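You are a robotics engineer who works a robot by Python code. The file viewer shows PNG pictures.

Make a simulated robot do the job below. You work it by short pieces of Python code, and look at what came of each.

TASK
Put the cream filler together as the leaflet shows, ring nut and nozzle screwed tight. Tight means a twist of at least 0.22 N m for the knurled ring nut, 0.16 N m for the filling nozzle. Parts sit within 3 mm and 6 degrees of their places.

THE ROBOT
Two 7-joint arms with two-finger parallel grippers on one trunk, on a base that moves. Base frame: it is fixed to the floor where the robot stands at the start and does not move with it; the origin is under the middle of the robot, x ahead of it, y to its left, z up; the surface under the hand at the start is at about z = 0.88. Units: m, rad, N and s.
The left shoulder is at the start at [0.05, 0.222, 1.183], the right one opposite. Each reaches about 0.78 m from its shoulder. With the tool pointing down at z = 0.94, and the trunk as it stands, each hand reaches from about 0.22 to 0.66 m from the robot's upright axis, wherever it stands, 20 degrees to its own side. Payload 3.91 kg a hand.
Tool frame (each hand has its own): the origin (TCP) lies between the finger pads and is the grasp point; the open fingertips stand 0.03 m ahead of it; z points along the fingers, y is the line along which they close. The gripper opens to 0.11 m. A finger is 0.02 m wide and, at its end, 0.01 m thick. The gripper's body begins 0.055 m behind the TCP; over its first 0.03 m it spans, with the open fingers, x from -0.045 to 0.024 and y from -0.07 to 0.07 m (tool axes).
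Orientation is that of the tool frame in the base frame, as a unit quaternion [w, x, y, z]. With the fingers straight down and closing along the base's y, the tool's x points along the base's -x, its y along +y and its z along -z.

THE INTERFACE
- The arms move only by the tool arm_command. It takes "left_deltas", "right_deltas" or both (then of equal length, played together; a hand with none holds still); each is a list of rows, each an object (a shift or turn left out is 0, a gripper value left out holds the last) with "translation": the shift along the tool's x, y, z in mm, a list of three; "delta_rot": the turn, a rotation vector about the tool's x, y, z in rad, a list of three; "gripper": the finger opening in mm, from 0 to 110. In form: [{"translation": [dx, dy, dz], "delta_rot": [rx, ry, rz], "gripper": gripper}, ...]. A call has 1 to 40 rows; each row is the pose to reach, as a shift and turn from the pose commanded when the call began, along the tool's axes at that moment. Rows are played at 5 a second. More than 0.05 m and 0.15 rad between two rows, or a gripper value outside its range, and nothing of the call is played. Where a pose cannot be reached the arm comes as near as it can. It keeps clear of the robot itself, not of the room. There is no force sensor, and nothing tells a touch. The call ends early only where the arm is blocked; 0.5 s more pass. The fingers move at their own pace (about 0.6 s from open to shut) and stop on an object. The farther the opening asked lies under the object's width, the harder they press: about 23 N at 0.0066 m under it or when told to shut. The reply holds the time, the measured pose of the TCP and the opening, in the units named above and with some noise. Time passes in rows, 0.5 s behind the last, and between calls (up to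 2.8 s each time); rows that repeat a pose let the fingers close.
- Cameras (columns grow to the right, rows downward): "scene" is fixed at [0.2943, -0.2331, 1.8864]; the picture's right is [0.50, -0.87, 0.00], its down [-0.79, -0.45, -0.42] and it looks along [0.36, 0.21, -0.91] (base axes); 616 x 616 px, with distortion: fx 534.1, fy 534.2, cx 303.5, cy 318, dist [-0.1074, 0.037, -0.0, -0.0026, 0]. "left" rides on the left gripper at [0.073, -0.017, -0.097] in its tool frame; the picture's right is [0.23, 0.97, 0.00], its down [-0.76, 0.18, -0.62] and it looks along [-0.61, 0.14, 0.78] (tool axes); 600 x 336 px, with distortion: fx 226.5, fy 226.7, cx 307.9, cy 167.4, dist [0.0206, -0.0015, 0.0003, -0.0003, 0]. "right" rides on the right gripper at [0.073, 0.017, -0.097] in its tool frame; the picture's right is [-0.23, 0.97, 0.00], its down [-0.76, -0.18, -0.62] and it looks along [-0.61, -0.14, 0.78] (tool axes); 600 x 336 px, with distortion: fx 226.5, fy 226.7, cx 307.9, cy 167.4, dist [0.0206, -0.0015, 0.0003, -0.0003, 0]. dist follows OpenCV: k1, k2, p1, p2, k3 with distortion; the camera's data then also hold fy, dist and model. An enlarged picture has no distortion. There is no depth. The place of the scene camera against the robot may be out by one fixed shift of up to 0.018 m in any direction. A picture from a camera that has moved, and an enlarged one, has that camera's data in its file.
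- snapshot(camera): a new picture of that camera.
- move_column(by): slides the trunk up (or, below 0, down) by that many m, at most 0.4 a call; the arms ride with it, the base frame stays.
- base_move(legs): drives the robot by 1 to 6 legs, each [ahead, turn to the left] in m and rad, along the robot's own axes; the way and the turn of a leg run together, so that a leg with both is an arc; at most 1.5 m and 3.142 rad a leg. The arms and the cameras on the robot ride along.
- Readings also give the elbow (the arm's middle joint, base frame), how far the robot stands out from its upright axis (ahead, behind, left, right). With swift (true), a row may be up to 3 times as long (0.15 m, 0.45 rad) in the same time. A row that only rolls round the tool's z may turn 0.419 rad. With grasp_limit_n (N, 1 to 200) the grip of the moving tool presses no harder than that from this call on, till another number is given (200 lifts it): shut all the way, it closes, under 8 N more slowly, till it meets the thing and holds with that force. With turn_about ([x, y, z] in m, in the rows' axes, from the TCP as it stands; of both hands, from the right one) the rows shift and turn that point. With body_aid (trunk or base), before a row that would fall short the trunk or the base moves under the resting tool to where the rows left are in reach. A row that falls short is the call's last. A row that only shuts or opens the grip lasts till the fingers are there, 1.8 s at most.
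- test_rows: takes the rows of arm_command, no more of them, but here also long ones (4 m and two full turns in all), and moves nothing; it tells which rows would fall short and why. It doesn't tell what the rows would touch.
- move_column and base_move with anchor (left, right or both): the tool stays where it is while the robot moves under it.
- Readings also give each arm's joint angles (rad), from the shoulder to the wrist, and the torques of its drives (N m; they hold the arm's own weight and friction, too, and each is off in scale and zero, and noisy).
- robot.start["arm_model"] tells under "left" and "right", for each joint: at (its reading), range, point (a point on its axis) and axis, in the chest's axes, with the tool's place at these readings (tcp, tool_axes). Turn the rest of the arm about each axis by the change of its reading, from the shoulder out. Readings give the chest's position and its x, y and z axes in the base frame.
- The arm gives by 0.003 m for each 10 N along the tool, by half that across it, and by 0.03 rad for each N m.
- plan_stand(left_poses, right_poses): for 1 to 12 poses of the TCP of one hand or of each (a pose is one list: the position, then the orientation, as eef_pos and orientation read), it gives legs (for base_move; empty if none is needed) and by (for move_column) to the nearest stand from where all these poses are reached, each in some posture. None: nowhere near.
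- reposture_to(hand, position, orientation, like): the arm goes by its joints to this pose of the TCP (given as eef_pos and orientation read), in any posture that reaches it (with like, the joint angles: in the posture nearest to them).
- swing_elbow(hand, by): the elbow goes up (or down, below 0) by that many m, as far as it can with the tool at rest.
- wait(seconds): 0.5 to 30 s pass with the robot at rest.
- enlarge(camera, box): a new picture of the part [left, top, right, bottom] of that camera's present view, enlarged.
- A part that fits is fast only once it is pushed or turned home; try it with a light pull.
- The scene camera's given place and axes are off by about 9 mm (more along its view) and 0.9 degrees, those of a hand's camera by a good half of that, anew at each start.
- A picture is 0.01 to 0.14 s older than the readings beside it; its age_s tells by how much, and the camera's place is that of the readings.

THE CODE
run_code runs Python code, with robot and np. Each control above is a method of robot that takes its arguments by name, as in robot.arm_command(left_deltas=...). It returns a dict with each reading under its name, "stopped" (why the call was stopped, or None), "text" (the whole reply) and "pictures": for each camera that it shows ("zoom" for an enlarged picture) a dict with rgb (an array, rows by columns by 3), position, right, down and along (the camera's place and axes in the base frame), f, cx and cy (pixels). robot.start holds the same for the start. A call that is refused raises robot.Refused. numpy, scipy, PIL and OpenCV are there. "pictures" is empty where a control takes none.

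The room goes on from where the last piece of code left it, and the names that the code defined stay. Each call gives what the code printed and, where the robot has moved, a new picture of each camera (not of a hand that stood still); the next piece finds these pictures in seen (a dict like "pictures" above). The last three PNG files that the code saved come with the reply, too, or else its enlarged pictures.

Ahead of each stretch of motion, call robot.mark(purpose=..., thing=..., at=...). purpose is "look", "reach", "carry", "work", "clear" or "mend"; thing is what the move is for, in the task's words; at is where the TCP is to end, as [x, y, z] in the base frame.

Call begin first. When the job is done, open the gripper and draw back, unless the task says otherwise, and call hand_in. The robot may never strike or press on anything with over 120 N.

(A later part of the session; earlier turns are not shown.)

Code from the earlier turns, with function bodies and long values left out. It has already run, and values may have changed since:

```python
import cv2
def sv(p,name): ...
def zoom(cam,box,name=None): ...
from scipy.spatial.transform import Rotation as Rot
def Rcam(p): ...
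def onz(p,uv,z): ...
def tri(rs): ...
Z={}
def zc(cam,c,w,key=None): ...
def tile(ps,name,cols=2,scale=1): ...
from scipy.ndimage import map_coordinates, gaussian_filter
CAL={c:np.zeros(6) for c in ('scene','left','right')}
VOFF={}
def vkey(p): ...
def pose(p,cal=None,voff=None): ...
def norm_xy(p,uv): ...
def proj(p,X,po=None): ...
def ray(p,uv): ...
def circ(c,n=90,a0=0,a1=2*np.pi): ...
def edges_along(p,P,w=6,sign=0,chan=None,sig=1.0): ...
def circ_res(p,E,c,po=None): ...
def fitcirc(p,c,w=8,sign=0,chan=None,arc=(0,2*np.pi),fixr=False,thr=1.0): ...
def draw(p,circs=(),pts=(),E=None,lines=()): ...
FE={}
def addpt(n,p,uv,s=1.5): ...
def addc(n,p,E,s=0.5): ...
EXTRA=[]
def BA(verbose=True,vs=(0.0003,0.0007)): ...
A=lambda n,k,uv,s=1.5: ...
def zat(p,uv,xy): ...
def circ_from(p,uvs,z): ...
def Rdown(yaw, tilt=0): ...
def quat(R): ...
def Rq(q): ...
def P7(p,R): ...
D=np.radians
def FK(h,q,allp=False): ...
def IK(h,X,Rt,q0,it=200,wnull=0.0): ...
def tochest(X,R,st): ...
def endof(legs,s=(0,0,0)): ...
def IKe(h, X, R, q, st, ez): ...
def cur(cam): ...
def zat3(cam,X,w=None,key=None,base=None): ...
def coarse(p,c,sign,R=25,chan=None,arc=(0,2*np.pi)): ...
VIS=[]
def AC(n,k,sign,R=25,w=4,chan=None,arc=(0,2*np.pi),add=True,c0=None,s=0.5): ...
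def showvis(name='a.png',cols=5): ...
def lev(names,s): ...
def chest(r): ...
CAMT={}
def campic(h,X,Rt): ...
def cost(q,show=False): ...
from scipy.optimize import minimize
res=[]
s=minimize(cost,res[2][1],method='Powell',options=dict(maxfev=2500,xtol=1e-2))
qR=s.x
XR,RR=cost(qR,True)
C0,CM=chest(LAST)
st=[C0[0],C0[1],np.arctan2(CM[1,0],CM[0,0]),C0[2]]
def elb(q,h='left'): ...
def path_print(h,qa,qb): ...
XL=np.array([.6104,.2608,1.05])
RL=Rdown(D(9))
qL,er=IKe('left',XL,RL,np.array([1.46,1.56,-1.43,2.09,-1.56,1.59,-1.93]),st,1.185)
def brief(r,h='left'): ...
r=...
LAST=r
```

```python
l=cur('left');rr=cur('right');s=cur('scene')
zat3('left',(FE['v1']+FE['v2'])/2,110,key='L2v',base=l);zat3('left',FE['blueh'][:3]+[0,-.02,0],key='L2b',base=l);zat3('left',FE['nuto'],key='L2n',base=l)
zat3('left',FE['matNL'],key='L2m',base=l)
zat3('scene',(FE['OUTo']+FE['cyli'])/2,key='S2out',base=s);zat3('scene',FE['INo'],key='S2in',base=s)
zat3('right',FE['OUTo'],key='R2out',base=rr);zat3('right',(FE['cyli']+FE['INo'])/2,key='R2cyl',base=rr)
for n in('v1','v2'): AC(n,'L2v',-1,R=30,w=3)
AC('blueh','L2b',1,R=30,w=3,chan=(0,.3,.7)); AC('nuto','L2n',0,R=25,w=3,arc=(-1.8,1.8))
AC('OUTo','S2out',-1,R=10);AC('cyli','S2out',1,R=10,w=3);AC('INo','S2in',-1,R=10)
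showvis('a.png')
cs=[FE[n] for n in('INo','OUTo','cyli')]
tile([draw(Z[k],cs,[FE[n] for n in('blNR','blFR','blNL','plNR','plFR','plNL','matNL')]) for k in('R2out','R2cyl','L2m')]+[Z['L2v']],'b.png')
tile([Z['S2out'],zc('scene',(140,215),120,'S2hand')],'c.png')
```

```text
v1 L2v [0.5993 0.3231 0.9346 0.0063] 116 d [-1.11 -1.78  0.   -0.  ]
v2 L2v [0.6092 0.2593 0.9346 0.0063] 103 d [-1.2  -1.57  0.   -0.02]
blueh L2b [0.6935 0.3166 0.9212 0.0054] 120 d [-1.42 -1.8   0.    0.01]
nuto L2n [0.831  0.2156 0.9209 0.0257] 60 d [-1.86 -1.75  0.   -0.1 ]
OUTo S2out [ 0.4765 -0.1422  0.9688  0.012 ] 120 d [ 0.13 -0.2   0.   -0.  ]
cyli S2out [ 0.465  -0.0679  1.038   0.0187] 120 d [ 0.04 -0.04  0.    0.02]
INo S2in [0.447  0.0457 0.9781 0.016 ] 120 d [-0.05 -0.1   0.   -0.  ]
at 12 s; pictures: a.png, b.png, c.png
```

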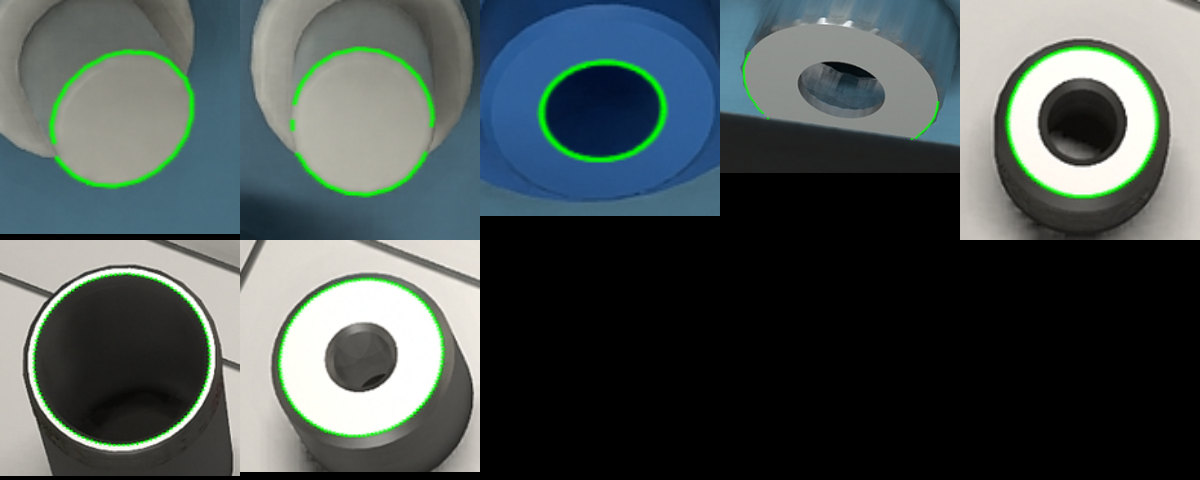

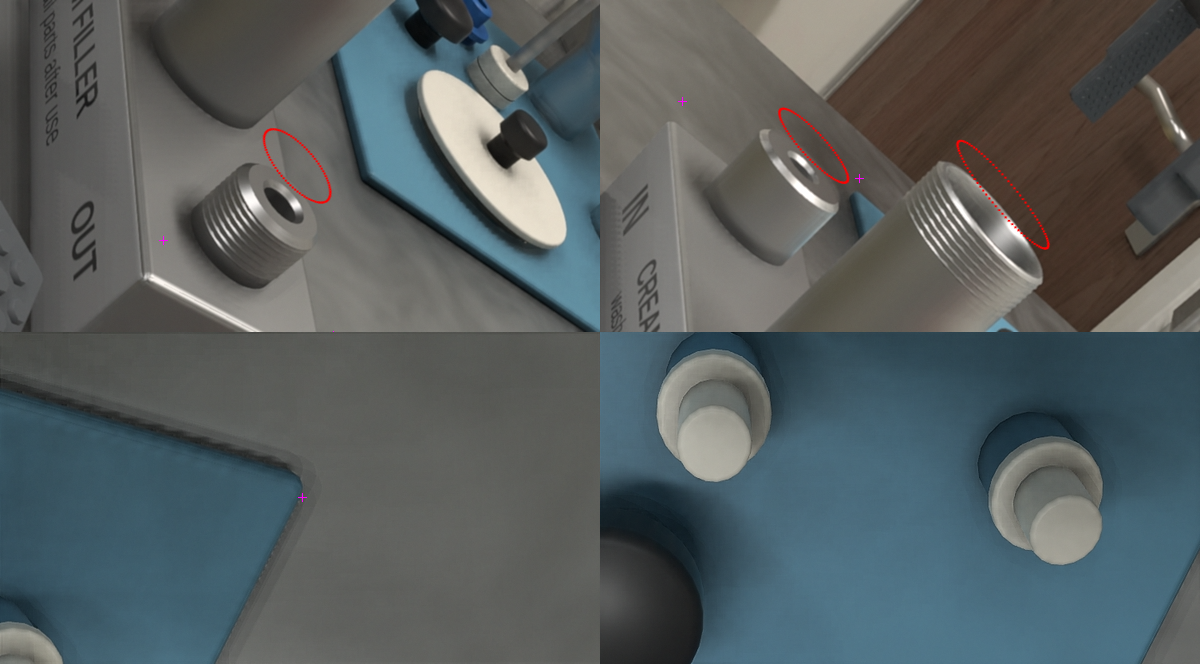

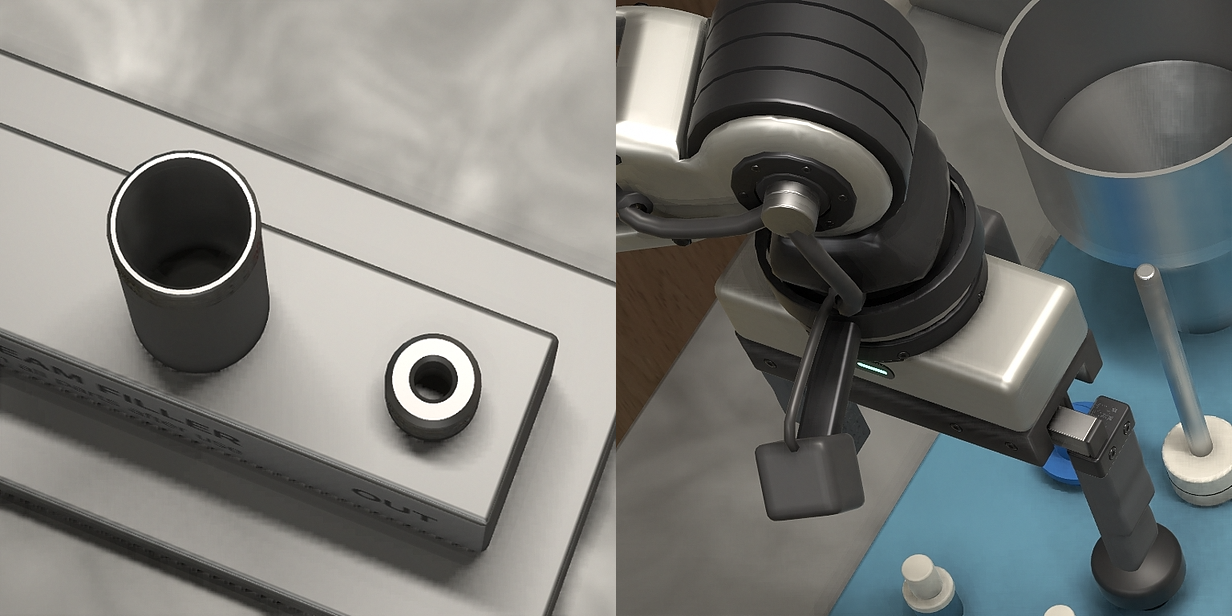

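```python
A('blNR','R2out',(145,277),2.5);A('blNL','R2cyl',(70,124),2.5);A('matNR','R2out',(364,177),3)
A('matNL','L2m',(297,141),5)
A('OUTo','R2out',(283,201),1.5);A('INo','R2cyl',(200,166),1.5);A('cyli','R2cyl',(389,223),2)
BA()
for k,v in VOFF.items(): print(k[:4],(v*1000).round(2))
cs=[FE[n] for n in('INo','OUTo','cyli')]
tile([draw(Z[k],cs,[FE[n] for n in('blNR','blFR','blNL','plNR','plFR','plNL','matNL','matNR')]) for k in('R2out','R2cyl')],'b.png',cols=1,scale=2)
```

```text
cost 43.52421171558739
scene [-1.7291 10.5549 13.6768 -2.1061 11.9579 -5.7357] +- [1.3 1.5 1.4 1.4 1.3 1.4]
left [-3.1896 -1.4995 10.4544 -7.1026  5.5155 -2.0572] +- [0.7 0.8 0.7 1.3 1.2 1.5]
right [ 1.9181 -1.7174  5.2535  0.3753 -5.4941  0.6597] +- [0.6 0.8 0.7 1.5 1.4 1.6]
INo [0.4478 0.0439 0.9709 0.016 ] +- [0.7 0.5 0.6 0. ]
OUTo [ 0.4767 -0.1438  0.9614  0.012 ] +- [0.8 0.5 0.5 0. ]
blFL [0.4711 0.0862 0.9396] +- [0.8 0.7 0.9]
blFR [ 0.5105 -0.1673  0.9394] +- [1.  0.7 0.9]
blNL [0.4126 0.0773 0.9394] +- [0.8 0.7 0.7]
blNR [ 0.4522 -0.1762  0.9395] +- [0.8 0.6 0.6]
blueh [0.6962 0.3158 0.9136 0.0054] +- [1.  0.8 0.8 0. ]
brown [ 0.4641 -0.2951  0.9055] +- [0.9 0.8 0.9]
cyli [ 0.4654 -0.0697  1.0308  0.0187] +- [0.7 0.5 0.5 0. ]
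hopi [0.7944 0.3224 1.0384 0.0537] +- [1.1 1.  0.9 0.1]
matFR [0.9008 0.1124 0.8864] +- [1.7 1.2 1.3]
matNL [0.5568 0.3598 0.8864] +- [1.1 1.2 1.2]
matNR [0.603  0.0664 0.8861] +- [1.1 0.8 1.1]
nozt [0.8307 0.1412 0.994  0.0041] +- [1.  0.9 0.8 0.1]
nuto [0.8335 0.2143 0.9135 0.0257] +- [1.  0.9 0.8 0.1]
plFL [0.5012 0.1168 0.8934] +- [1.1 0.9 1.3]
plFR [ 0.5479 -0.187   0.8935] +- [1.1 0.9 1.2]
plNL [0.3759 0.0969 0.8934] +- [0.8 0.7 1.1]
plNR [ 0.4228 -0.2068  0.8935] +- [0.9 1.  1.1]
tabNR [ 0.4179 -0.5362  0.8796] +- [1.2 1.5 1.8]
v1 [0.6017 0.3225 0.927  0.0063] +- [0.9 0.8 0.8 0. ]
v2 [0.6116 0.2585 0.927  0.0063] +- [0.9 0.7 0.7 0. ]
('left', np.float64(0.2553), np.float64(0.2188), np.float64(1.3104)) [ 0.25 -0.18 -0.4   0.2   0.61  0.16]
('right', np.float64(0.3287), np.float64(-0.0189), np.float64(1.3048)) [-0.2   0.07  0.15  0.13 -1.53 -0.25]
('left', np.float64(0.4577), np.float64(0.1468), np.float64(1.3114)) [-0.36 -0.1   0.56  0.16 -0.87  0.03]
('right', np.float64(0.4056), np.float64(-0.098), np.float64(1.3041)) [ 0.3   0.05 -0.1  -0.26  1.06  0.06]
('left', np.float64(0.541), np.float64(0.233), np.float64(1.1479)) [ 0.05  0.29 -0.03 -0.46  0.25 -0.22]
('right', np.float64(0.3265), np.float64(-0.4366), np.float64(1.1133)) [-0.06 -0.13 -0.01  0.12  0.12  0.2 ]
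at 12 s; pictures: b.png
```

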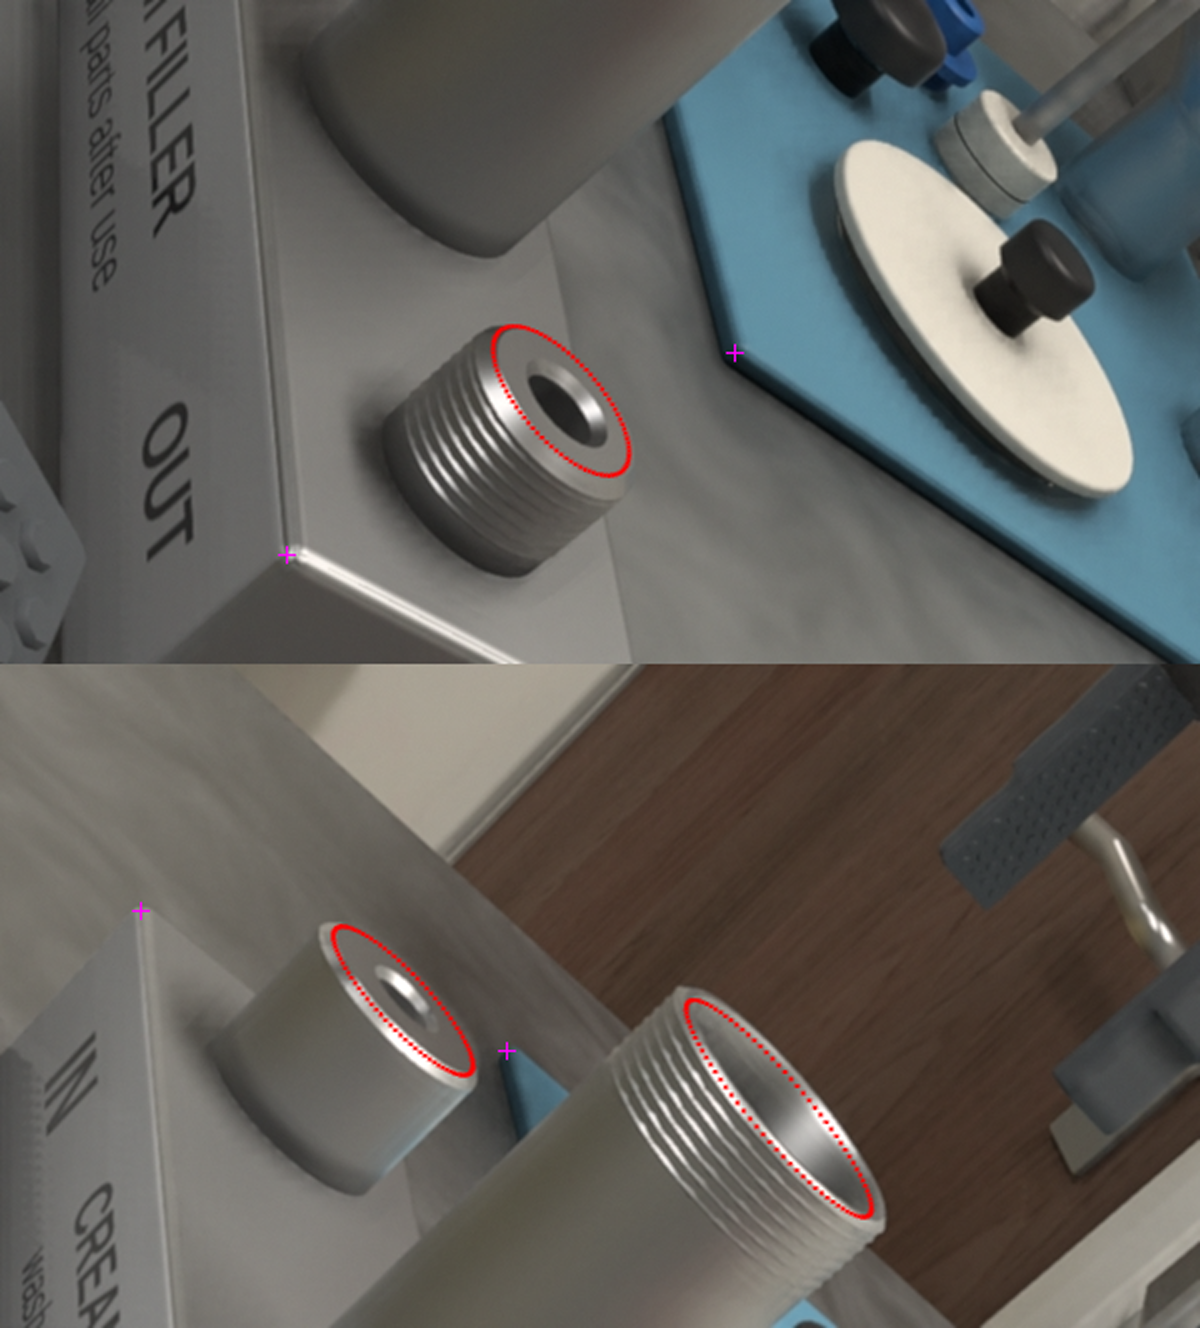

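```python
def toolpose(p):
    # tool pose that belongs to a hand picture, from the given camera pose
    t,Rc=CAMT[p['cam']]; Rt=Rcam(p)@Rc.T; return np.array(p['position'])-Rt@t,Rt
print(toolpose(l)[0],LAST['left_eef_pos'])
def finger_lines(p,gap):
    X,Rt=toolpose(p); L=[]
    for sy in(-1,1):
        y=sy*gap/2
        for a,b in (([.01,y,.03],[-.01,y,.03]),([.01,y,.03],[.01,y,-.03]),([-.01,y,.03],[-.01,y,-.03]),([.01,y,.03],[.01,y+sy*.01,.03])):
            L.append((X+Rt@np.array(a),X+Rt@np.array(b)))
    return L
f1=zc('left',(195,115),100,'Lf1');f2=zc('left',(420,160),100,'Lf2')
g=lambda p:dict(p,rgb=(255*(p['rgb']/255.)**.55).astype(np.uint8))
tile([g(f1),g(f2),draw(g(f1),lines=finger_lines(f1,.1103)),draw(g(f2),lines=finger_lines(f2,.1103))],'a.png')
```

```text
[0.6099 0.261  1.0505] [0.6114, 0.2601, 1.0494]
at 12 s; pictures: a.png
```

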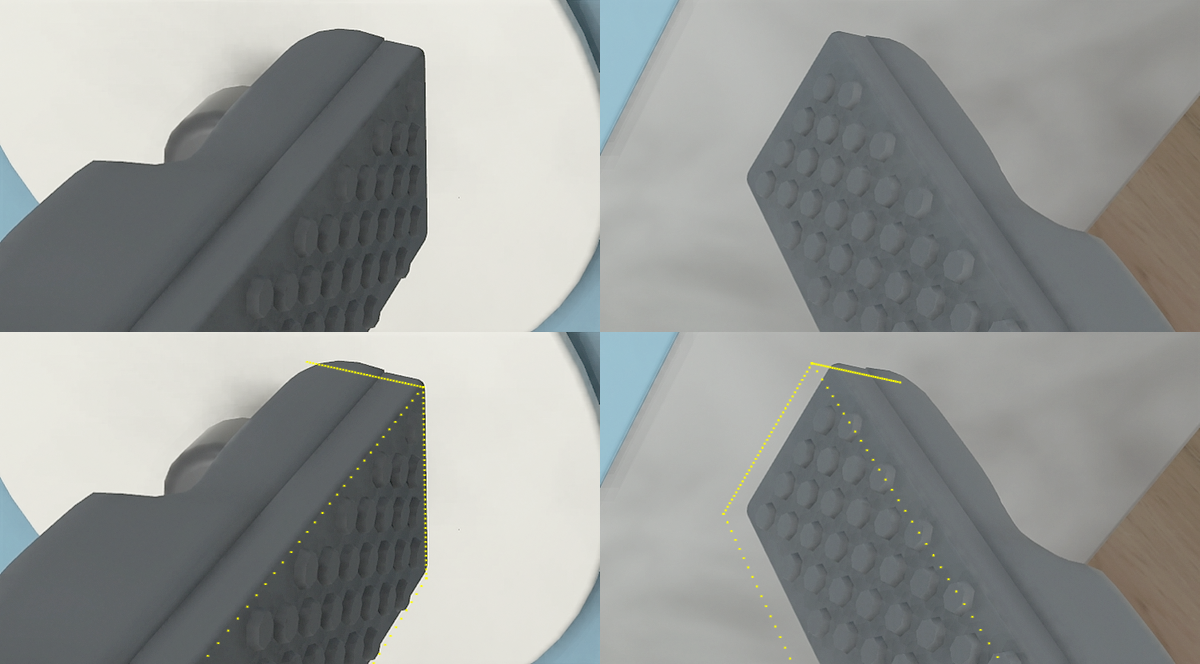

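```python
CAMT['left']=(np.array([0.0727,-0.017,-0.0967]),CAMT['left'][1]); CAMT['right']=(np.array([0.0727,0.017,-0.0967]),CAMT['right'][1])
def camintool(cal,h='left'):
    t,Rc=CAMT[h]; c=cal[h]; return t+Rc@c[:3],Rc@cv2.Rodrigues(np.array(c[3:],float))[0]
def fing_res(fe,cal):
    po=camintool(cal); out=[]
    for p,uv,sx,sy in ((Z['Lf1'],(425,51),1,-1),(Z['Lf1'],(427,237),-1,-1),(Z['Lf2'],(234,28),1,1),(Z['Lf2'],(146,178),-1,1)):
        out.append(proj(p,[sx*.0102,sy*.0558,.03],po)[0]-uv)
    o=np.array(out); m=o.mean(0)
    return np.r_[m[0]/2,m[1]/5,(o-m).ravel()/8]
EXTRA.append(fing_res)
import inspect
EXTRA.append(lambda fe,cal: np.zeros(1))
BA(); print(fing_res(FE,CAL))
def slerp_path(W,speed=0.16,wspeed=0.6,minrows=2,ease=True,rollspeed=1.6):
    """W: list of (pos,R,gap); smooth spline through them, as poses at 5 Hz"""
    from scipy.interpolate import PchipInterpolator
    P=np.array([w[0] for w in W],float); G=np.array([w[2] for w in W],float)
    seg=[]
    for a,b in zip(W[:-1],W[1:]):
        rv=Rot.from_matrix(a[1].T@b[1]).as_rotvec()
        seg.append(max(np.linalg.norm(np.array(b[0])-a[0])/(b[3] if len(b)>3 else speed),np.linalg.norm(rv)/wspeed,0.05))
    tk=np.r_[0,np.cumsum(seg)]; Tt=tk[-1]
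    fp=PchipInterpolator(tk,P); fg=PchipInterpolator(tk,G)
    from scipy.spatial.transform import Slerp
    sl=Slerp(tk,Rot.from_matrix([w[1] for w in W]))
    ta=min(0.4,Tt) if ease else 1e-6
    n=max(minrows,int(np.ceil((Tt+ta)/0.2))); tt=np.linspace(0,Tt+ta,2001)
    v=np.minimum(1,np.minimum(tt,Tt+ta-tt)/ta); s=np.r_[0,np.cumsum((v[1:]+v[:-1])/2)]; s*=Tt/s[-1]
    ts=np.clip(np.interp(np.linspace(0,Tt+ta,n+1)[1:],tt,s),0,Tt)
    return [(fp(t),sl(t).as_matrix(),float(fg(t))) for t in ts]
CMD={'left':[XL.copy(),RL.copy(),110.]}
def rows_of(poses,h='left'):
    X0,R0,_=CMD[h]
    return [dict(translation=[float(v) for v in R0.T@(np.array(X)-X0)*1000],delta_rot=[float(v) for v in Rot.from_matrix(R0.T@R).as_rotvec()],gripper=float(np.clip(g,0,110))) for X,R,g in poses]
def play(poses,h='left',quiet=False,**kw):
    global LAST
    r=robot.arm_command(**{h+'_deltas':rows_of(poses,h)},**kw); LAST=r
    if r['stopped'] is None: CMD[h]=[np.array(poses[-1][0],float),poses[-1][1],poses[-1][2]]
    else: print('STOPPED',r['stopped']); print(r['text'])
    if not quiet: brief(r,h)
    for c,p in r['pictures'].items(): p['cam']=c
    if h in r['pictures'] and not quiet:
        X,Rt=toolpose(r['pictures'][h]); print('  cam-tcp',X,'minus cmd',((X-CMD[h][0])*1000).round(1),'rot',(Rot.from_matrix(Rt@CMD[h][1].T).as_rotvec()*1000).round(1))
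    return r
def plan(W,h='left',**kw): return slerp_path([tuple(CMD[h])]+list(W),**kw)
def go(W,h='left',hold=0,grasp_limit_n=None,**kw):
    ps=plan(W,h,**kw); ps+= [ps[-1]]*hold
    return play(ps,h,**({} if grasp_limit_n is None else dict(grasp_limit_n=grasp_limit_n)))
def test(W,h='left',**kw):
    ps=plan(W,h,**kw); print(len(ps),'rows'); print(robot.test_rows(**{h+'_deltas':rows_of(ps[:40],h)})['text'])
def mark(purpose,thing,at): robot.mark(purpose=purpose,thing=thing,at=[float(v) for v in at])
v2=FE['v2'][:3]; OUT=FE['OUTo'][:3]
test([(v2+[0,0,.02],RL,30),(v2+[0,0,.09],RL,30),([.56,.06,1.07],RL,30),([.52,-.1,1.09],RL,30),(OUT+[0,0,.08],RL,30),(OUT+[0,0,.035],RL,30)])
```

```text
cost 45.90780139071651
scene [-1.2785 11.3275 14.1551 -1.5203 12.3142 -4.5294] +- [1.2 1.3 1.3 1.4 1.3 1.3]
left [-4.2337 -1.1213 10.7308 -7.2207  5.2928 -0.7881] +- [0.3 0.5 0.6 1.3 1.2 1.3]
right [ 1.5249 -1.4661  5.7997  0.3079 -5.3266  1.929 ] +- [0.5 0.7 0.6 1.5 1.4 1.4]
INo [0.4482 0.0433 0.9709 0.016 ] +- [0.5 0.3 0.5 0. ]
OUTo [ 0.4769 -0.1443  0.9613  0.012 ] +- [0.6 0.4 0.5 0. ]
blFL [0.4716 0.0855 0.9396] +- [0.6 0.5 0.9]
blFR [ 0.5106 -0.1678  0.9394] +- [0.8 0.6 0.9]
blNL [0.4131 0.0767 0.9394] +- [0.6 0.5 0.7]
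blNR [ 0.4523 -0.1765  0.9395] +- [0.7 0.6 0.6]
blueh [0.6969 0.3148 0.9137 0.0054] +- [0.7 0.5 0.8 0. ]
brown [ 0.4642 -0.2955  0.9053] +- [0.8 0.8 0.9]
cyli [ 0.4656 -0.0702  1.0308  0.0187] +- [0.5 0.4 0.5 0. ]
hopi [0.7948 0.3211 1.0387 0.0537] +- [0.8 0.6 0.8 0.1]
matFR [0.9012 0.1112 0.8866] +- [1.5 1.  1.3]
matNL [0.5575 0.359  0.8865] +- [0.9 0.9 1.1]
matNR [0.6033 0.0656 0.8862] +- [0.9 0.6 1.1]
nozt [0.831  0.1401 0.9942 0.0041] +- [0.8 0.5 0.7 0.1]
nuto [0.834  0.2132 0.9136 0.0257] +- [0.8 0.5 0.7 0.1]
plFL [0.5017 0.1162 0.8934] +- [0.9 0.8 1.3]
plFR [ 0.548  -0.1875  0.8934] +- [1.  0.8 1.2]
plNL [0.3765 0.0964 0.8934] +- [0.7 0.6 1.1]
plNR [ 0.4229 -0.2071  0.8935] +- [0.8 1.  1.1]
tabNR [ 0.4177 -0.5363  0.8793] +- [1.1 1.5 1.8]
v1 [0.6024 0.3216 0.9271 0.0063] +- [0.6 0.4 0.7 0. ]
v2 [0.6122 0.2576 0.9271 0.0063] +- [0.6 0.4 0.6 0. ]
[-0.505   0.4765  0.1445 -0.6206  0.304   0.7034  0.0293 -0.32   -0.4778  0.2373]
24 rows
every row is in reach
at 12 s; pictures: scene
```

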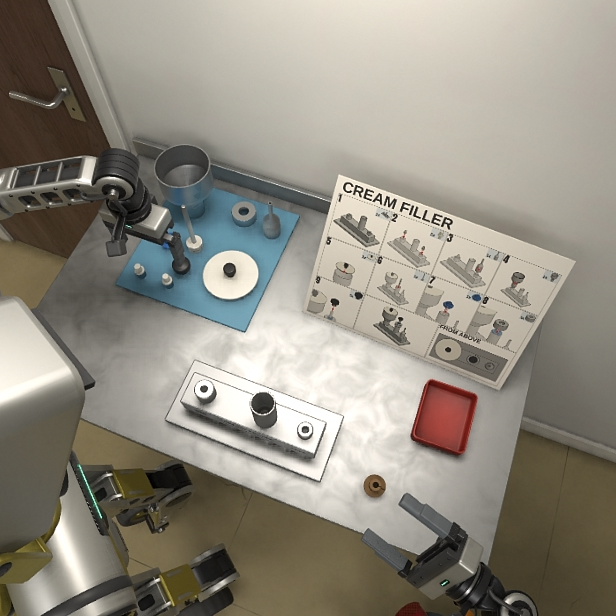

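```python
FE['v2c']=np.r_[FE['v2'][:2],0.9115,0.0105]
for k in('L2v','L1v','S0v'):
    print(zat(Z[k],proj(Z[k],AC('v2c',k,-1,R=8,w=3,add=False)[:3])[0],FE['v2'][:2]))
showvis('a.png')
mark("reach","valve",v2+[0,0,.017])
r=go([(v2+[0,0,.06],RL,45),(v2+[0,0,.0175],RL,30,0.08)],speed=0.10)
l=cur('left'); p=zat3('left',v2-[0,0,.005],120,'L3v',l); X,Rt=toolpose(l)
AC('v2','L3v',-1,R=30,w=3,add=False); VIS.clear()
tile([g(p),draw(g(p),[FE['v2'],FE['v2c']],lines=finger_lines(p,r['left_finger_gap']))],'b.png')
```

```text
v2c L2v [0.6115 0.2573 0.9115 0.0105] 60 d [-0.69 -0.26  0.    0.03]
(np.float64(0.9090563544627316), np.float64(2.6481498563809746e-05))
v2c L1v [0.612  0.2575 0.9115 0.0103] 92 d [-0.16 -0.12  0.   -0.21]
(np.float64(0.9110986289415035), np.float64(3.2834947465124064e-06))
v2c S0v [0.612  0.2573 0.9115 0.0103] 94 d [-0.21 -0.26  0.   -0.22]
(np.float64(0.9109500544848198), np.float64(3.5663916547300384e-05))
t 14.3 stopped None pos [0.6136, 0.2567, 0.944] yaw 8.9 z [ 0.002  0.    -1.   ] gap 0.0298 
  q [0.857, 1.525, -1.018, 2.061, -1.672, 1.443, -1.937] tq [5.71, 6.97, 6.15, 0.26, -0.15, -0.01, 0.04] elb [0.4535, 0.4956, 1.1694] chest z 1.1834
v2 L3v [0.6113 0.257  0.9271 0.0063] 82 d [-0.91 -0.57  0.    0.01]
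at 14 s; pictures: scene, left, a.png, b.png
```

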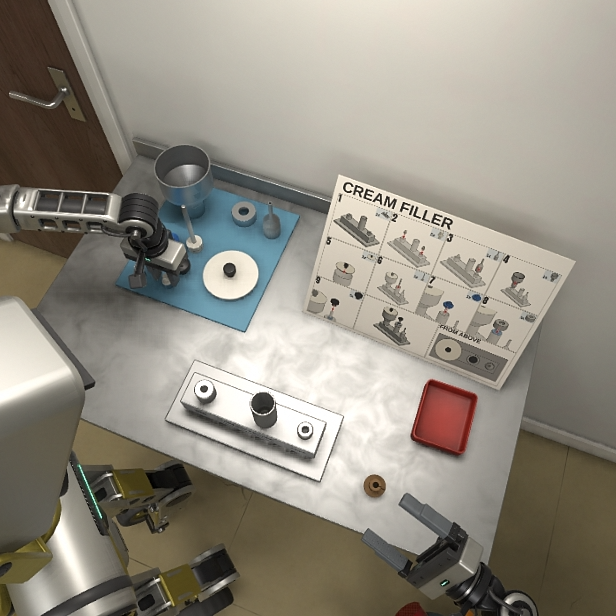

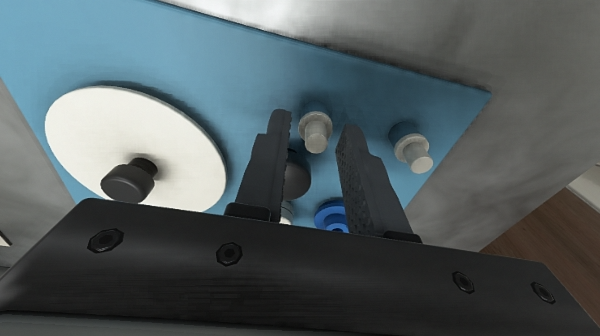

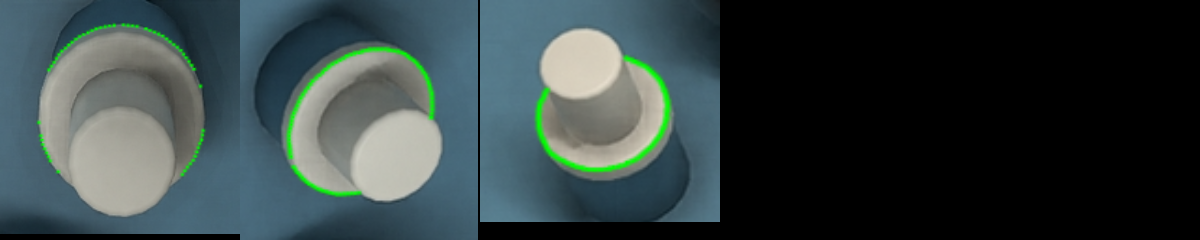

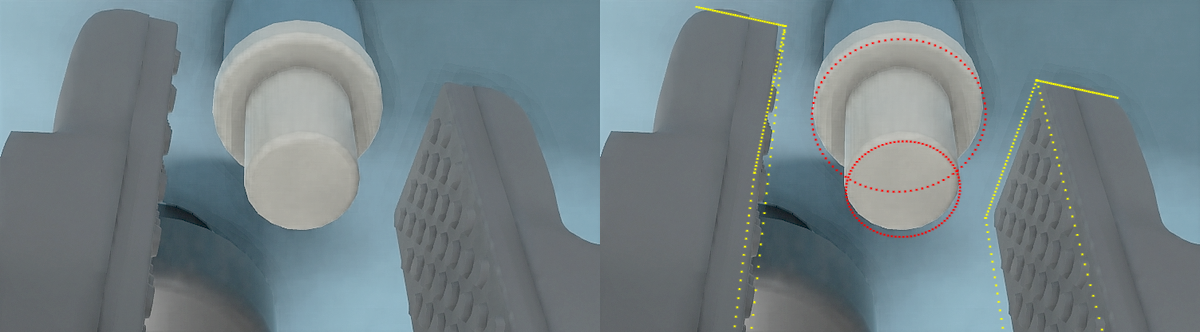

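```python
print(r['pictures'].keys())
zat3('left',FE['v1'],100,'L3v1',l)
AC('v2','L3v',-1,R=20,w=3,arc=(-2,2)); AC('v1','L3v1',-1,R=20,w=3,arc=(-1.5,2.5)); showvis('a.png')
BA(False); print({c:(CAL[c]*1000).round(1) for c in CAL}); print([(n,FE[n]) for n in('v1','v2','INo','OUTo','cyli')])
X,Rt=toolpose(l); print('tcp',X,'cmd',CMD['left'][0],'valve in tool',Rt.T@(FE['v2'][:3]-X)*1000,'voff',VOFF[l['_k']]*1000)
def state(h='left'):
    p=cur(h); X,Rt=toolpose(p); print('  cam-tcp',X,'minus cmd',((X-CMD[h][0])*1000).round(1),'rot',(Rot.from_matrix(Rt@CMD[h][1].T).as_rotvec()*1000).round(1)); return p,X,Rt
state();
```

```text
dict_keys([])
v2 L3v [0.6116 0.257  0.9271 0.006 ] 81 d [-0.62 -0.56  0.   -0.24]
v1 L3v1 [0.6019 0.3201 0.9271 0.0062] 93 d [-0.57 -1.5   0.   -0.08]
{'scene': array([-0.9, 11. , 13.5, -2. , 12.3, -4.4]), 'left': array([-4.2, -0.7, 10.6, -6.3,  5.3, -0.8]), 'right': array([ 1.4, -1.1,  5.8,  0.8, -5.7,  1.6])}
[('v1', array([0.6028, 0.3219, 0.9263, 0.0063])), ('v2', array([0.6125, 0.2577, 0.9263, 0.0063])), ('INo', array([0.4482, 0.0431, 0.9706, 0.016 ])), ('OUTo', array([ 0.4769, -0.1447,  0.9611,  0.012 ])), ('cyli', array([ 0.4657, -0.0706,  1.0306,  0.0187]))]
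tcp [0.6127 0.2568 0.9433] cmd [0.6122 0.2576 0.9446] valve in tool [ 0.0241  0.933  16.9793] voff [ 0.0883  0.3733 -0.5468 -0.2313  0.1811  0.0062]
  cam-tcp [0.6127 0.2568 0.9433] minus cmd [ 0.5 -0.8 -1.3] rot [0.2 0.3 0.3]
at 14 s; pictures: a.png
```

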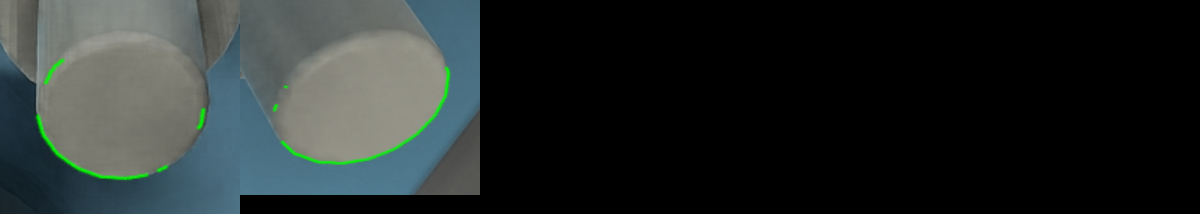

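```python
X0=CMD['left'][0].copy(); G=X0+[0,.0005,0]
r=play([(G,RL,0)]*4)
IN=FE['INo'][:3].copy()
mark("carry","valve",IN+[0,0,.037])
r=go([(G+[0,0,.035],RL,0,.08),(G+[-.025,-.03,.085],RL,0),(IN+[.025,.035,.095],RL,0),(IN+[0,0,.067],RL,0,.1)],speed=.18)
l,X,Rt=state(); rr=cur('right')
a=zat3('left',IN+[0,0,.015],110,'L4in',l); b=zat3('right',IN+[0,0,.02],100,'R4in',rr)
tile([g(a),b],'a.png',cols=1,scale=1.6)
```

```text
t 15.5 stopped None pos [0.6134, 0.2574, 0.9422] yaw 9.1 z [ 0.002  0.    -1.   ] gap 0.0117 
  q [0.855, 1.531, -1.018, 2.063, -1.672, 1.442, -1.939] tq [6.09, 6.75, 6.05, 0.38, -0.04, 0.02, -0.01] elb [0.4496, 0.4944, 1.1722] chest z 1.1834
t 18.7 stopped None pos [0.449, 0.0435, 1.0371] yaw 9.1 z [-0.     0.002 -1.   ] gap 0.0117 
  q [1.492, 0.737, -1.333, 2.328, -1.484, 1.745, -0.878] tq [9.71, 0.73, 5.41, -0.14, -0.02, -0.04, -0.06] elb [0.5754, 0.299, 1.1753] chest z 1.1891
  cam-tcp [0.4468 0.0434 1.0378] minus cmd [-1.4  0.3  0.2] rot [0.  4.2 1.6]
at 19 s; pictures: scene, left, a.png
```

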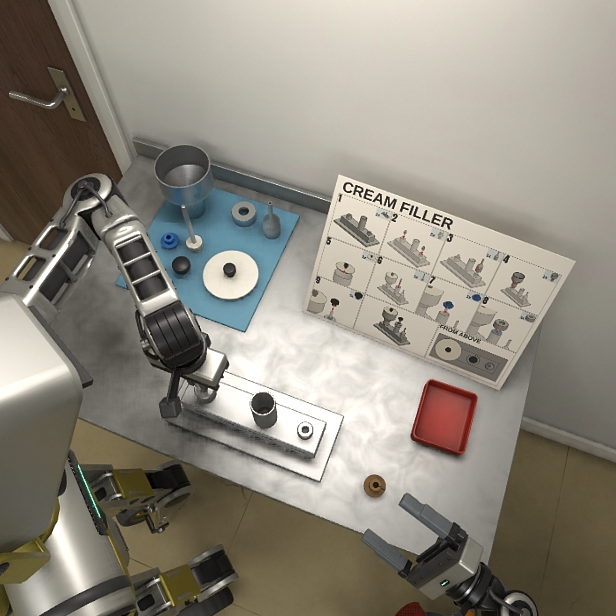

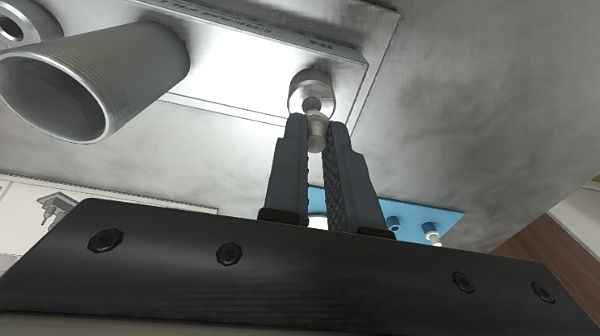

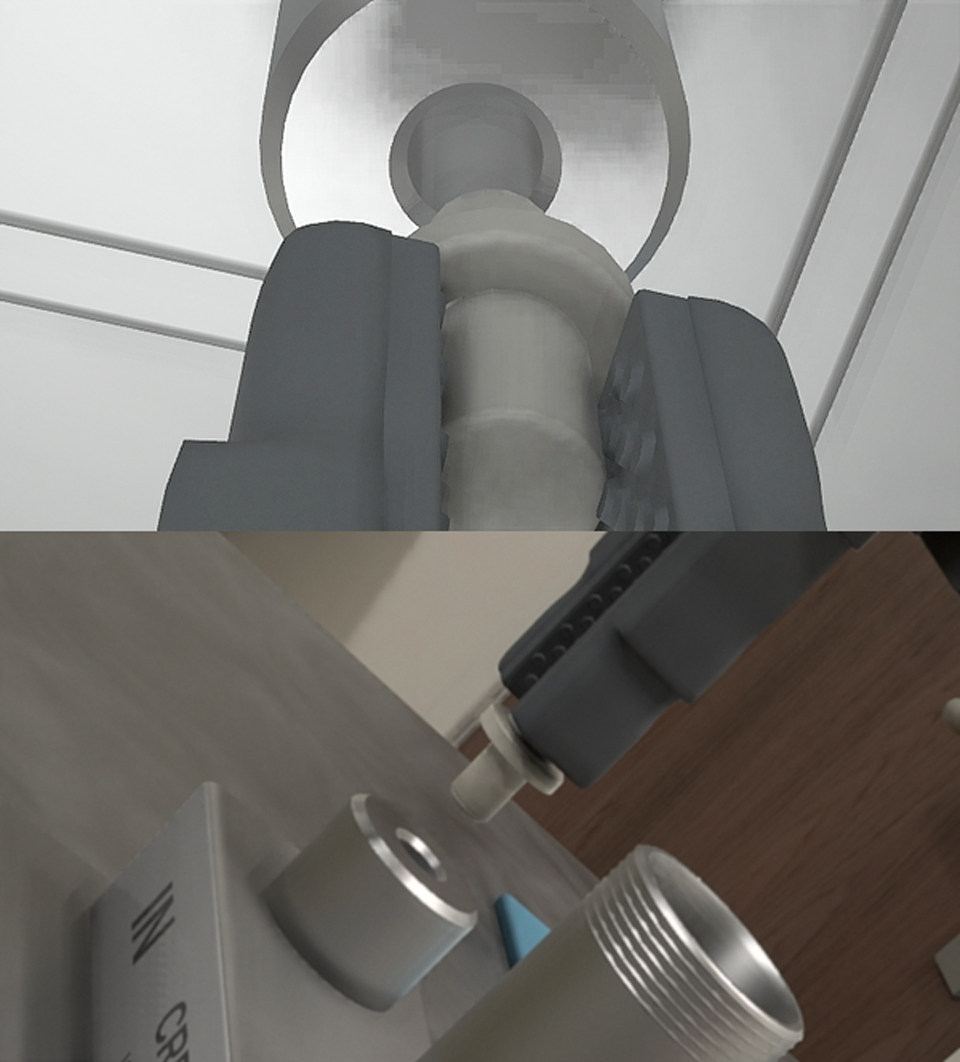

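```python
def side(p,X,hw=.025,z0=-.02,z1=.04,sc=10,gam=0.7,grid=True):
    o,_=pose(p); X=np.array(X[:3],float); d=X-o; d[2]=0; d/=np.linalg.norm(d); rt=np.array([d[1],-d[0],0])
    a=np.arange(-hw*1000*sc,hw*1000*sc+1)/sc/1000; b=np.arange(z1*1000*sc,z0*1000*sc-1,-1)/sc/1000
    Aa,Bb=np.meshgrid(a,b); P=X+Aa[...,None]*rt+Bb[...,None]*np.array([0,0,1.])
    uv=proj(p,P.reshape(-1,3)).reshape(*Aa.shape,2).astype(np.float32)
    im=cv2.remap(p['rgb'],uv[...,0],uv[...,1],cv2.INTER_CUBIC); im=(255*(im/255.)**gam).astype(np.uint8)
    if grid:
        ov=im.copy(); cx=int(round(hw*1000*sc)); step=5 if sc>=5 else 10
        for m in range(-200,201,step):
            x=cx+m*sc; y=int(round((z1*1000-m)*sc)); col=(255,0,0) if m==0 else (255,255,0)
            if 0<=x<im.shape[1]:
                cv2.line(ov,(x,0),(x,im.shape[0] if m==0 else 10),col,1)
                if m%(2*step)==0: cv2.putText(im,str(m),(x-8,22),0,.4,(255,255,0),1);cv2.putText(ov,str(m),(x-8,22),0,.4,(255,255,0),1)
            if 0<=y<im.shape[0]:
                cv2.line(ov,(0,y),(im.shape[1] if m==0 else 10,y),col,1)
                if m%(2*step)==0: cv2.putText(im,str(m),(12,y+4),0,.4,(255,255,0),1);cv2.putText(ov,str(m),(12,y+4),0,.4,(255,255,0),1)
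        im=cv2.addWeighted(im,.4,ov,.6,0)
    return im,rt
def profile(p,X,z,hw=.025,dz=.001):
    """edges across a vertical plane through X at height z above it: returns list of (mm, gradient)"""
    im,rt=side(p,X,hw,z-dz,z+dz,10,1.0,False); v=gaussian_filter(im.astype(float).mean(0),(1.5,0)); gr=np.gradient(v,axis=0); m=np.linalg.norm(gr,axis=1)
    from scipy.signal import find_peaks
    k,_=find_peaks(m,height=max(1.0,m.max()*.15),distance=5); return [(round(i/10-hw*1000,1),round(float(m[i]*np.sign(gr[i].sum())),1)) for i in k]
i1,r1=side(a,IN);i2,r2=side(b,IN); print(r1,r2); tile([i1,i2],'a.png')
for z in(-.012,.018,.022,.031): print(z,profile(b,IN,z))
AC('INo','L4in',-1,R=15,w=3,arc=(1.2,5.2),add=False);FE['INi']=np.r_[IN,.0071]; AC('INi','L4in',1,R=15,w=3,arc=(1.0,5.4),add=False); showvis('b.png')
```

```text
[ 0.4257 -0.9049  0.    ] [ 0.9705 -0.241   0.    ]
-0.012 [(np.float64(17.0), 5.9), (np.float64(17.8), -14.7)]
0.018 [(np.float64(-6.1), 9.3), (np.float64(3.9), 6.4), (np.float64(4.6), -8.4)]
0.022 [(np.float64(-13.6), -3.8), (np.float64(-10.6), -3.7), (np.float64(-10.0), -5.3), (np.float64(-6.1), 15.2), (np.float64(3.9), 6.9), (np.float64(4.6), -11.5)]
0.031 [(np.float64(-13.3), -4.3), (np.float64(-11.2), 8.8), (np.float64(8.9), 8.9), (np.float64(9.7), -23.8)]
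INo L4in [0.4469 0.0424 0.9706 0.016 ] 69 d [-1.27 -0.73  0.   -0.02]
INi L4in [0.4469 0.0424 0.9706 0.0072] 112 d [-1.28 -0.72  0.    0.08]
at 19 s; pictures: a.png, b.png
```

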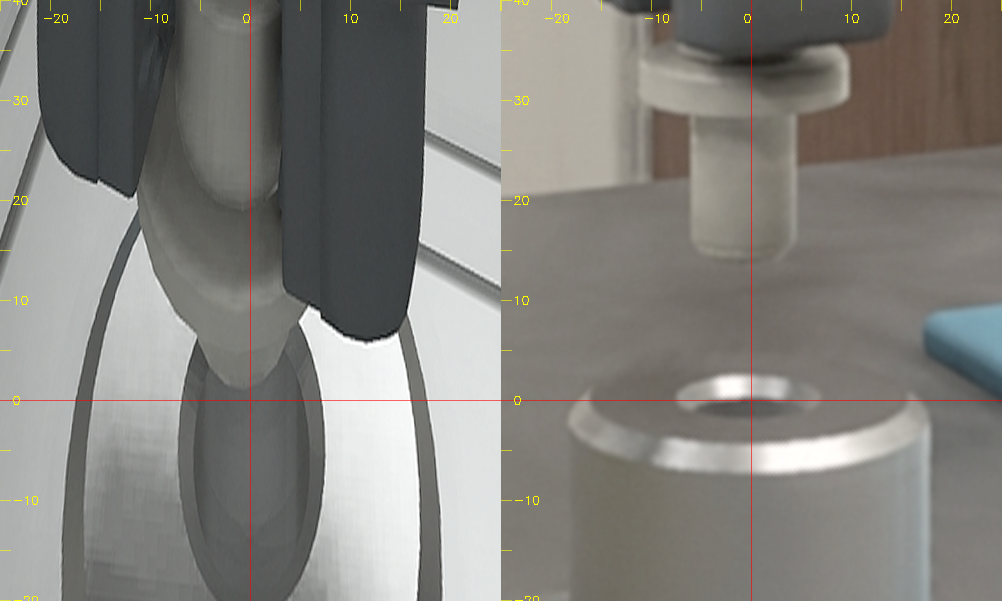

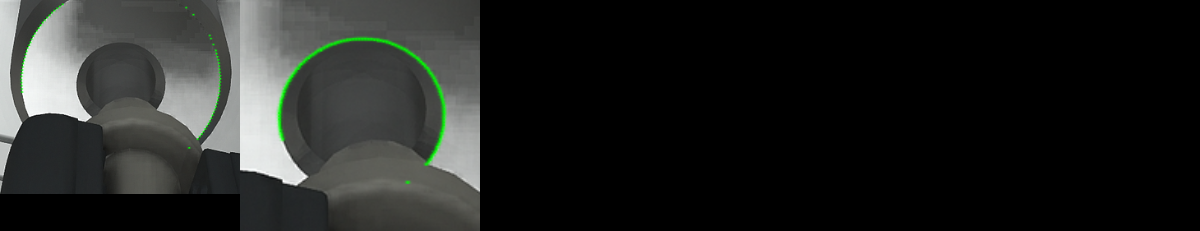

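```python
H=CMD['left'][0]+[.0005,-.0008,0]
mark("work","valve",H-[0,0,.033])
r=go([(H-[0,0,.010],RL,0,.05),(H-[0,0,.033],RL,0,.025)],hold=1)
l,X,Rt=state(); rr=cur('right')
a=zat3('left',IN+[0,0,.005],110,None,l); b=zat3('right',IN+[0,0,.02],100,None,rr)
tile([side(b,IN)[0],g(a)],'a.png')
```

```text
t 20.6 stopped None pos [0.4494, 0.0422, 1.007] yaw 8.9 z [ 0.002  0.    -1.   ] gap 0.0117 
  q [1.424, 0.744, -1.389, 2.337, -1.592, 1.705, -0.888] tq [7.82, 0.4, 3.35, -0.15, -0.12, -0.14, 0.01] elb [0.5717, 0.2979, 1.1586] chest z 1.1892
  cam-tcp [0.4474 0.0434 1.007 ] minus cmd [-1.3  1.1  2.4] rot [1.4 0.4 2.3]
at 21 s; pictures: scene, left, a.png
```

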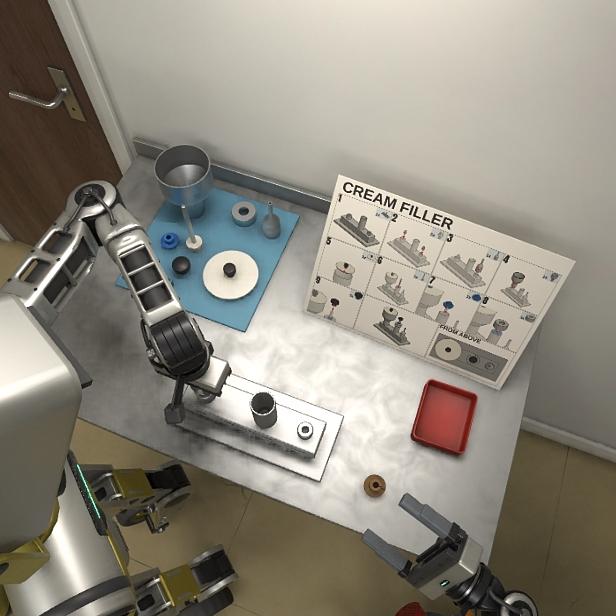

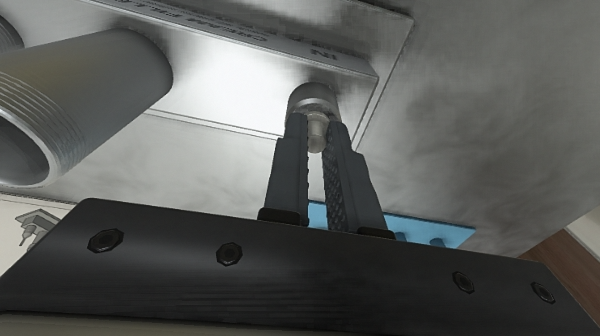

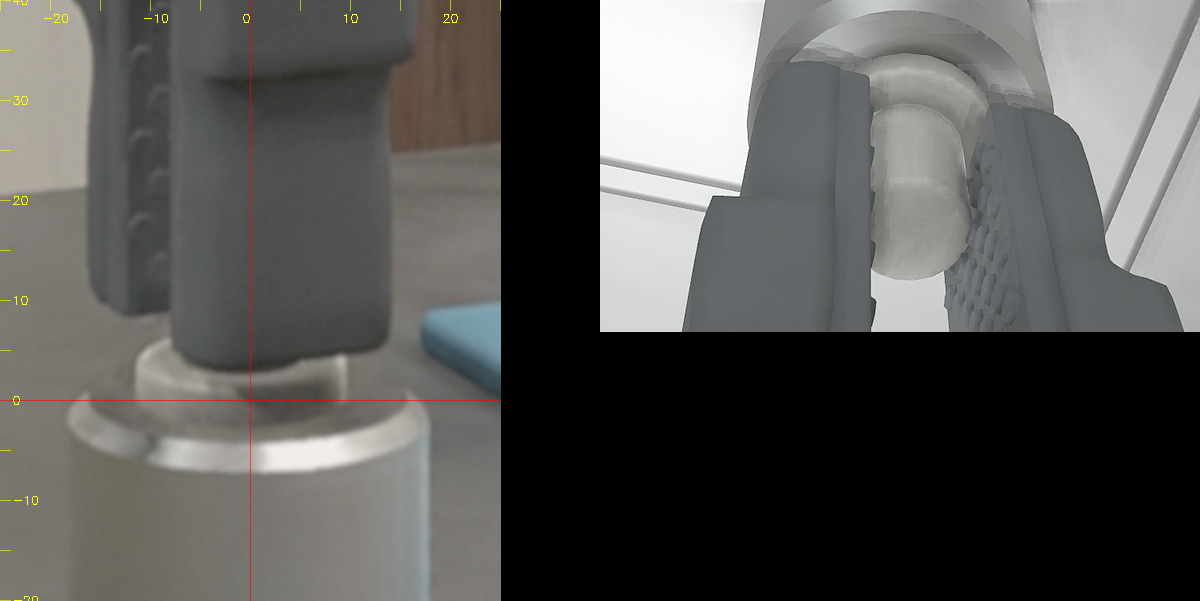

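```python
H=CMD['left'][0].copy(); b0=b
ps=[(H-[0,0,.002],RL,0),(H-[0,0,.003],RL,0),(H-[0,0,.003],RL,0),(H-[0,0,.003],RL,0),(H+[0,0,.001],RL,0),(H+[0,0,.0042],RL,0)]
r=play(ps); l,X,Rt=state(); b=zat3('right',IN+[0,0,.02],100)
tile([side(b0,IN,z0=-.01,z1=.02,sc=14,hw=.02)[0],side(b,IN,z0=-.01,z1=.02,sc=14,hw=.02)[0]],'a.png')
```

```text
t 22.2 stopped None pos [0.4497, 0.041, 1.0094] yaw 8.9 z [ 0.002  0.    -1.   ] gap 0.0117 
  q [1.429, 0.744, -1.382, 2.334, -1.583, 1.709, -0.89] tq [10.14, 0.64, 5.28, 0.03, 0.03, 0.08, -0.03] elb [0.5769, 0.3015, 1.1618] chest z 1.1889
  cam-tcp [0.4481 0.0423 1.0092] minus cmd [-0.6  0.   0.4] rot [0.5 0.6 2.8]
at 22 s; pictures: scene, a.png
```

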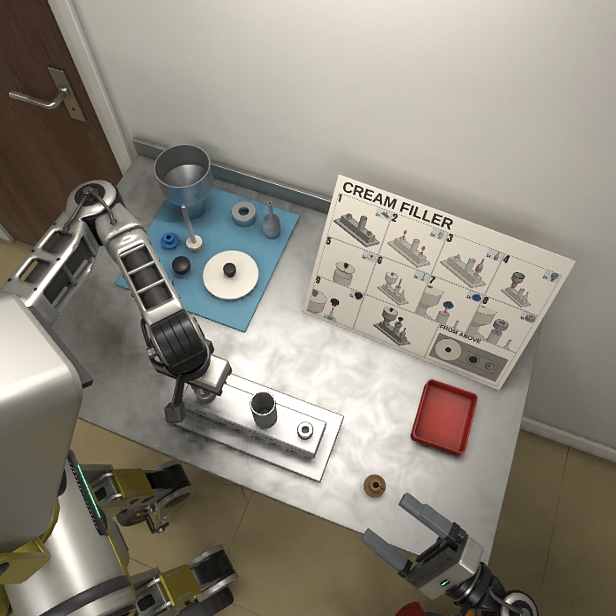

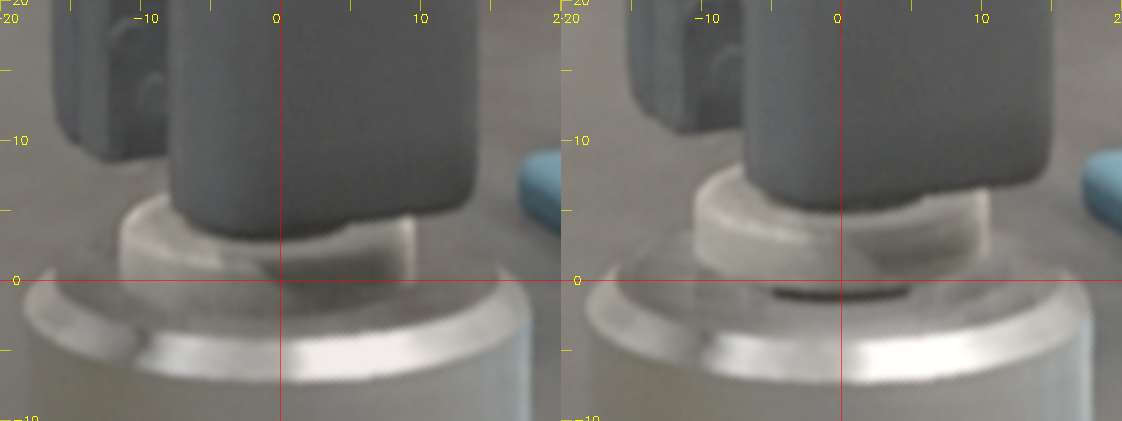

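```python
Hs=CMD['left'][0]-[0,0,.0025]
mark("clear","valve",Hs+[0,0,.04])
r=play([(Hs,RL,0),(Hs,RL,0),(Hs,RL,30),(Hs,RL,30)],quiet=True)
v1=FE['v1'][:3].copy(); G=v1+[-.0002,.0003,.0182]
mark("reach","valve",G)
r=go([(Hs+[0,0,.03],RL,30,.1),(Hs+[.04,.06,.05],RL,30),(G+[-.012,-.025,.07],RL,30),(G+[0,0,.03],RL,30,.12),(G,RL,30,.08)],speed=.2)
l,X,Rt=state(); p=zat3('left',v1,120,'L5v',l)
AC('v1','L5v',-1,R=20,w=3,arc=(-2,2),add=False); VIS.clear(); print('valve in tool',Rt.T@(v1-X)*1000)
b=zat3('right',IN+[0,0,.02],100)
tile([draw(g(p),[FE['v1']]),side(b,IN,z0=-.01,z1=.025,sc=10,hw=.02)[0]],'a.png')
```

```text
t 26.6 stopped None pos [0.6011, 0.3232, 0.9443] yaw 9.1 z [ 0.002  0.    -1.   ] gap 0.0299 
  q [1.22, 1.738, -1.456, 2.073, -1.632, 1.34, -2.124] tq [3.8, 4.85, 5.82, 0.19, -0.07, -0.04, 0.01] elb [0.4059, 0.522, 1.2022] chest z 1.1889
  cam-tcp [0.6017 0.3225 0.9438] minus cmd [-0.9  0.3 -0.7] rot [-0.5  0.9  3. ]
v1 L5v [0.6022 0.321  0.9263 0.0059] 58 d [-0.53 -0.9   0.   -0.36]
valve in tool [-0.992  -0.7648 17.5395]
at 27 s; pictures: scene, left, a.png
```

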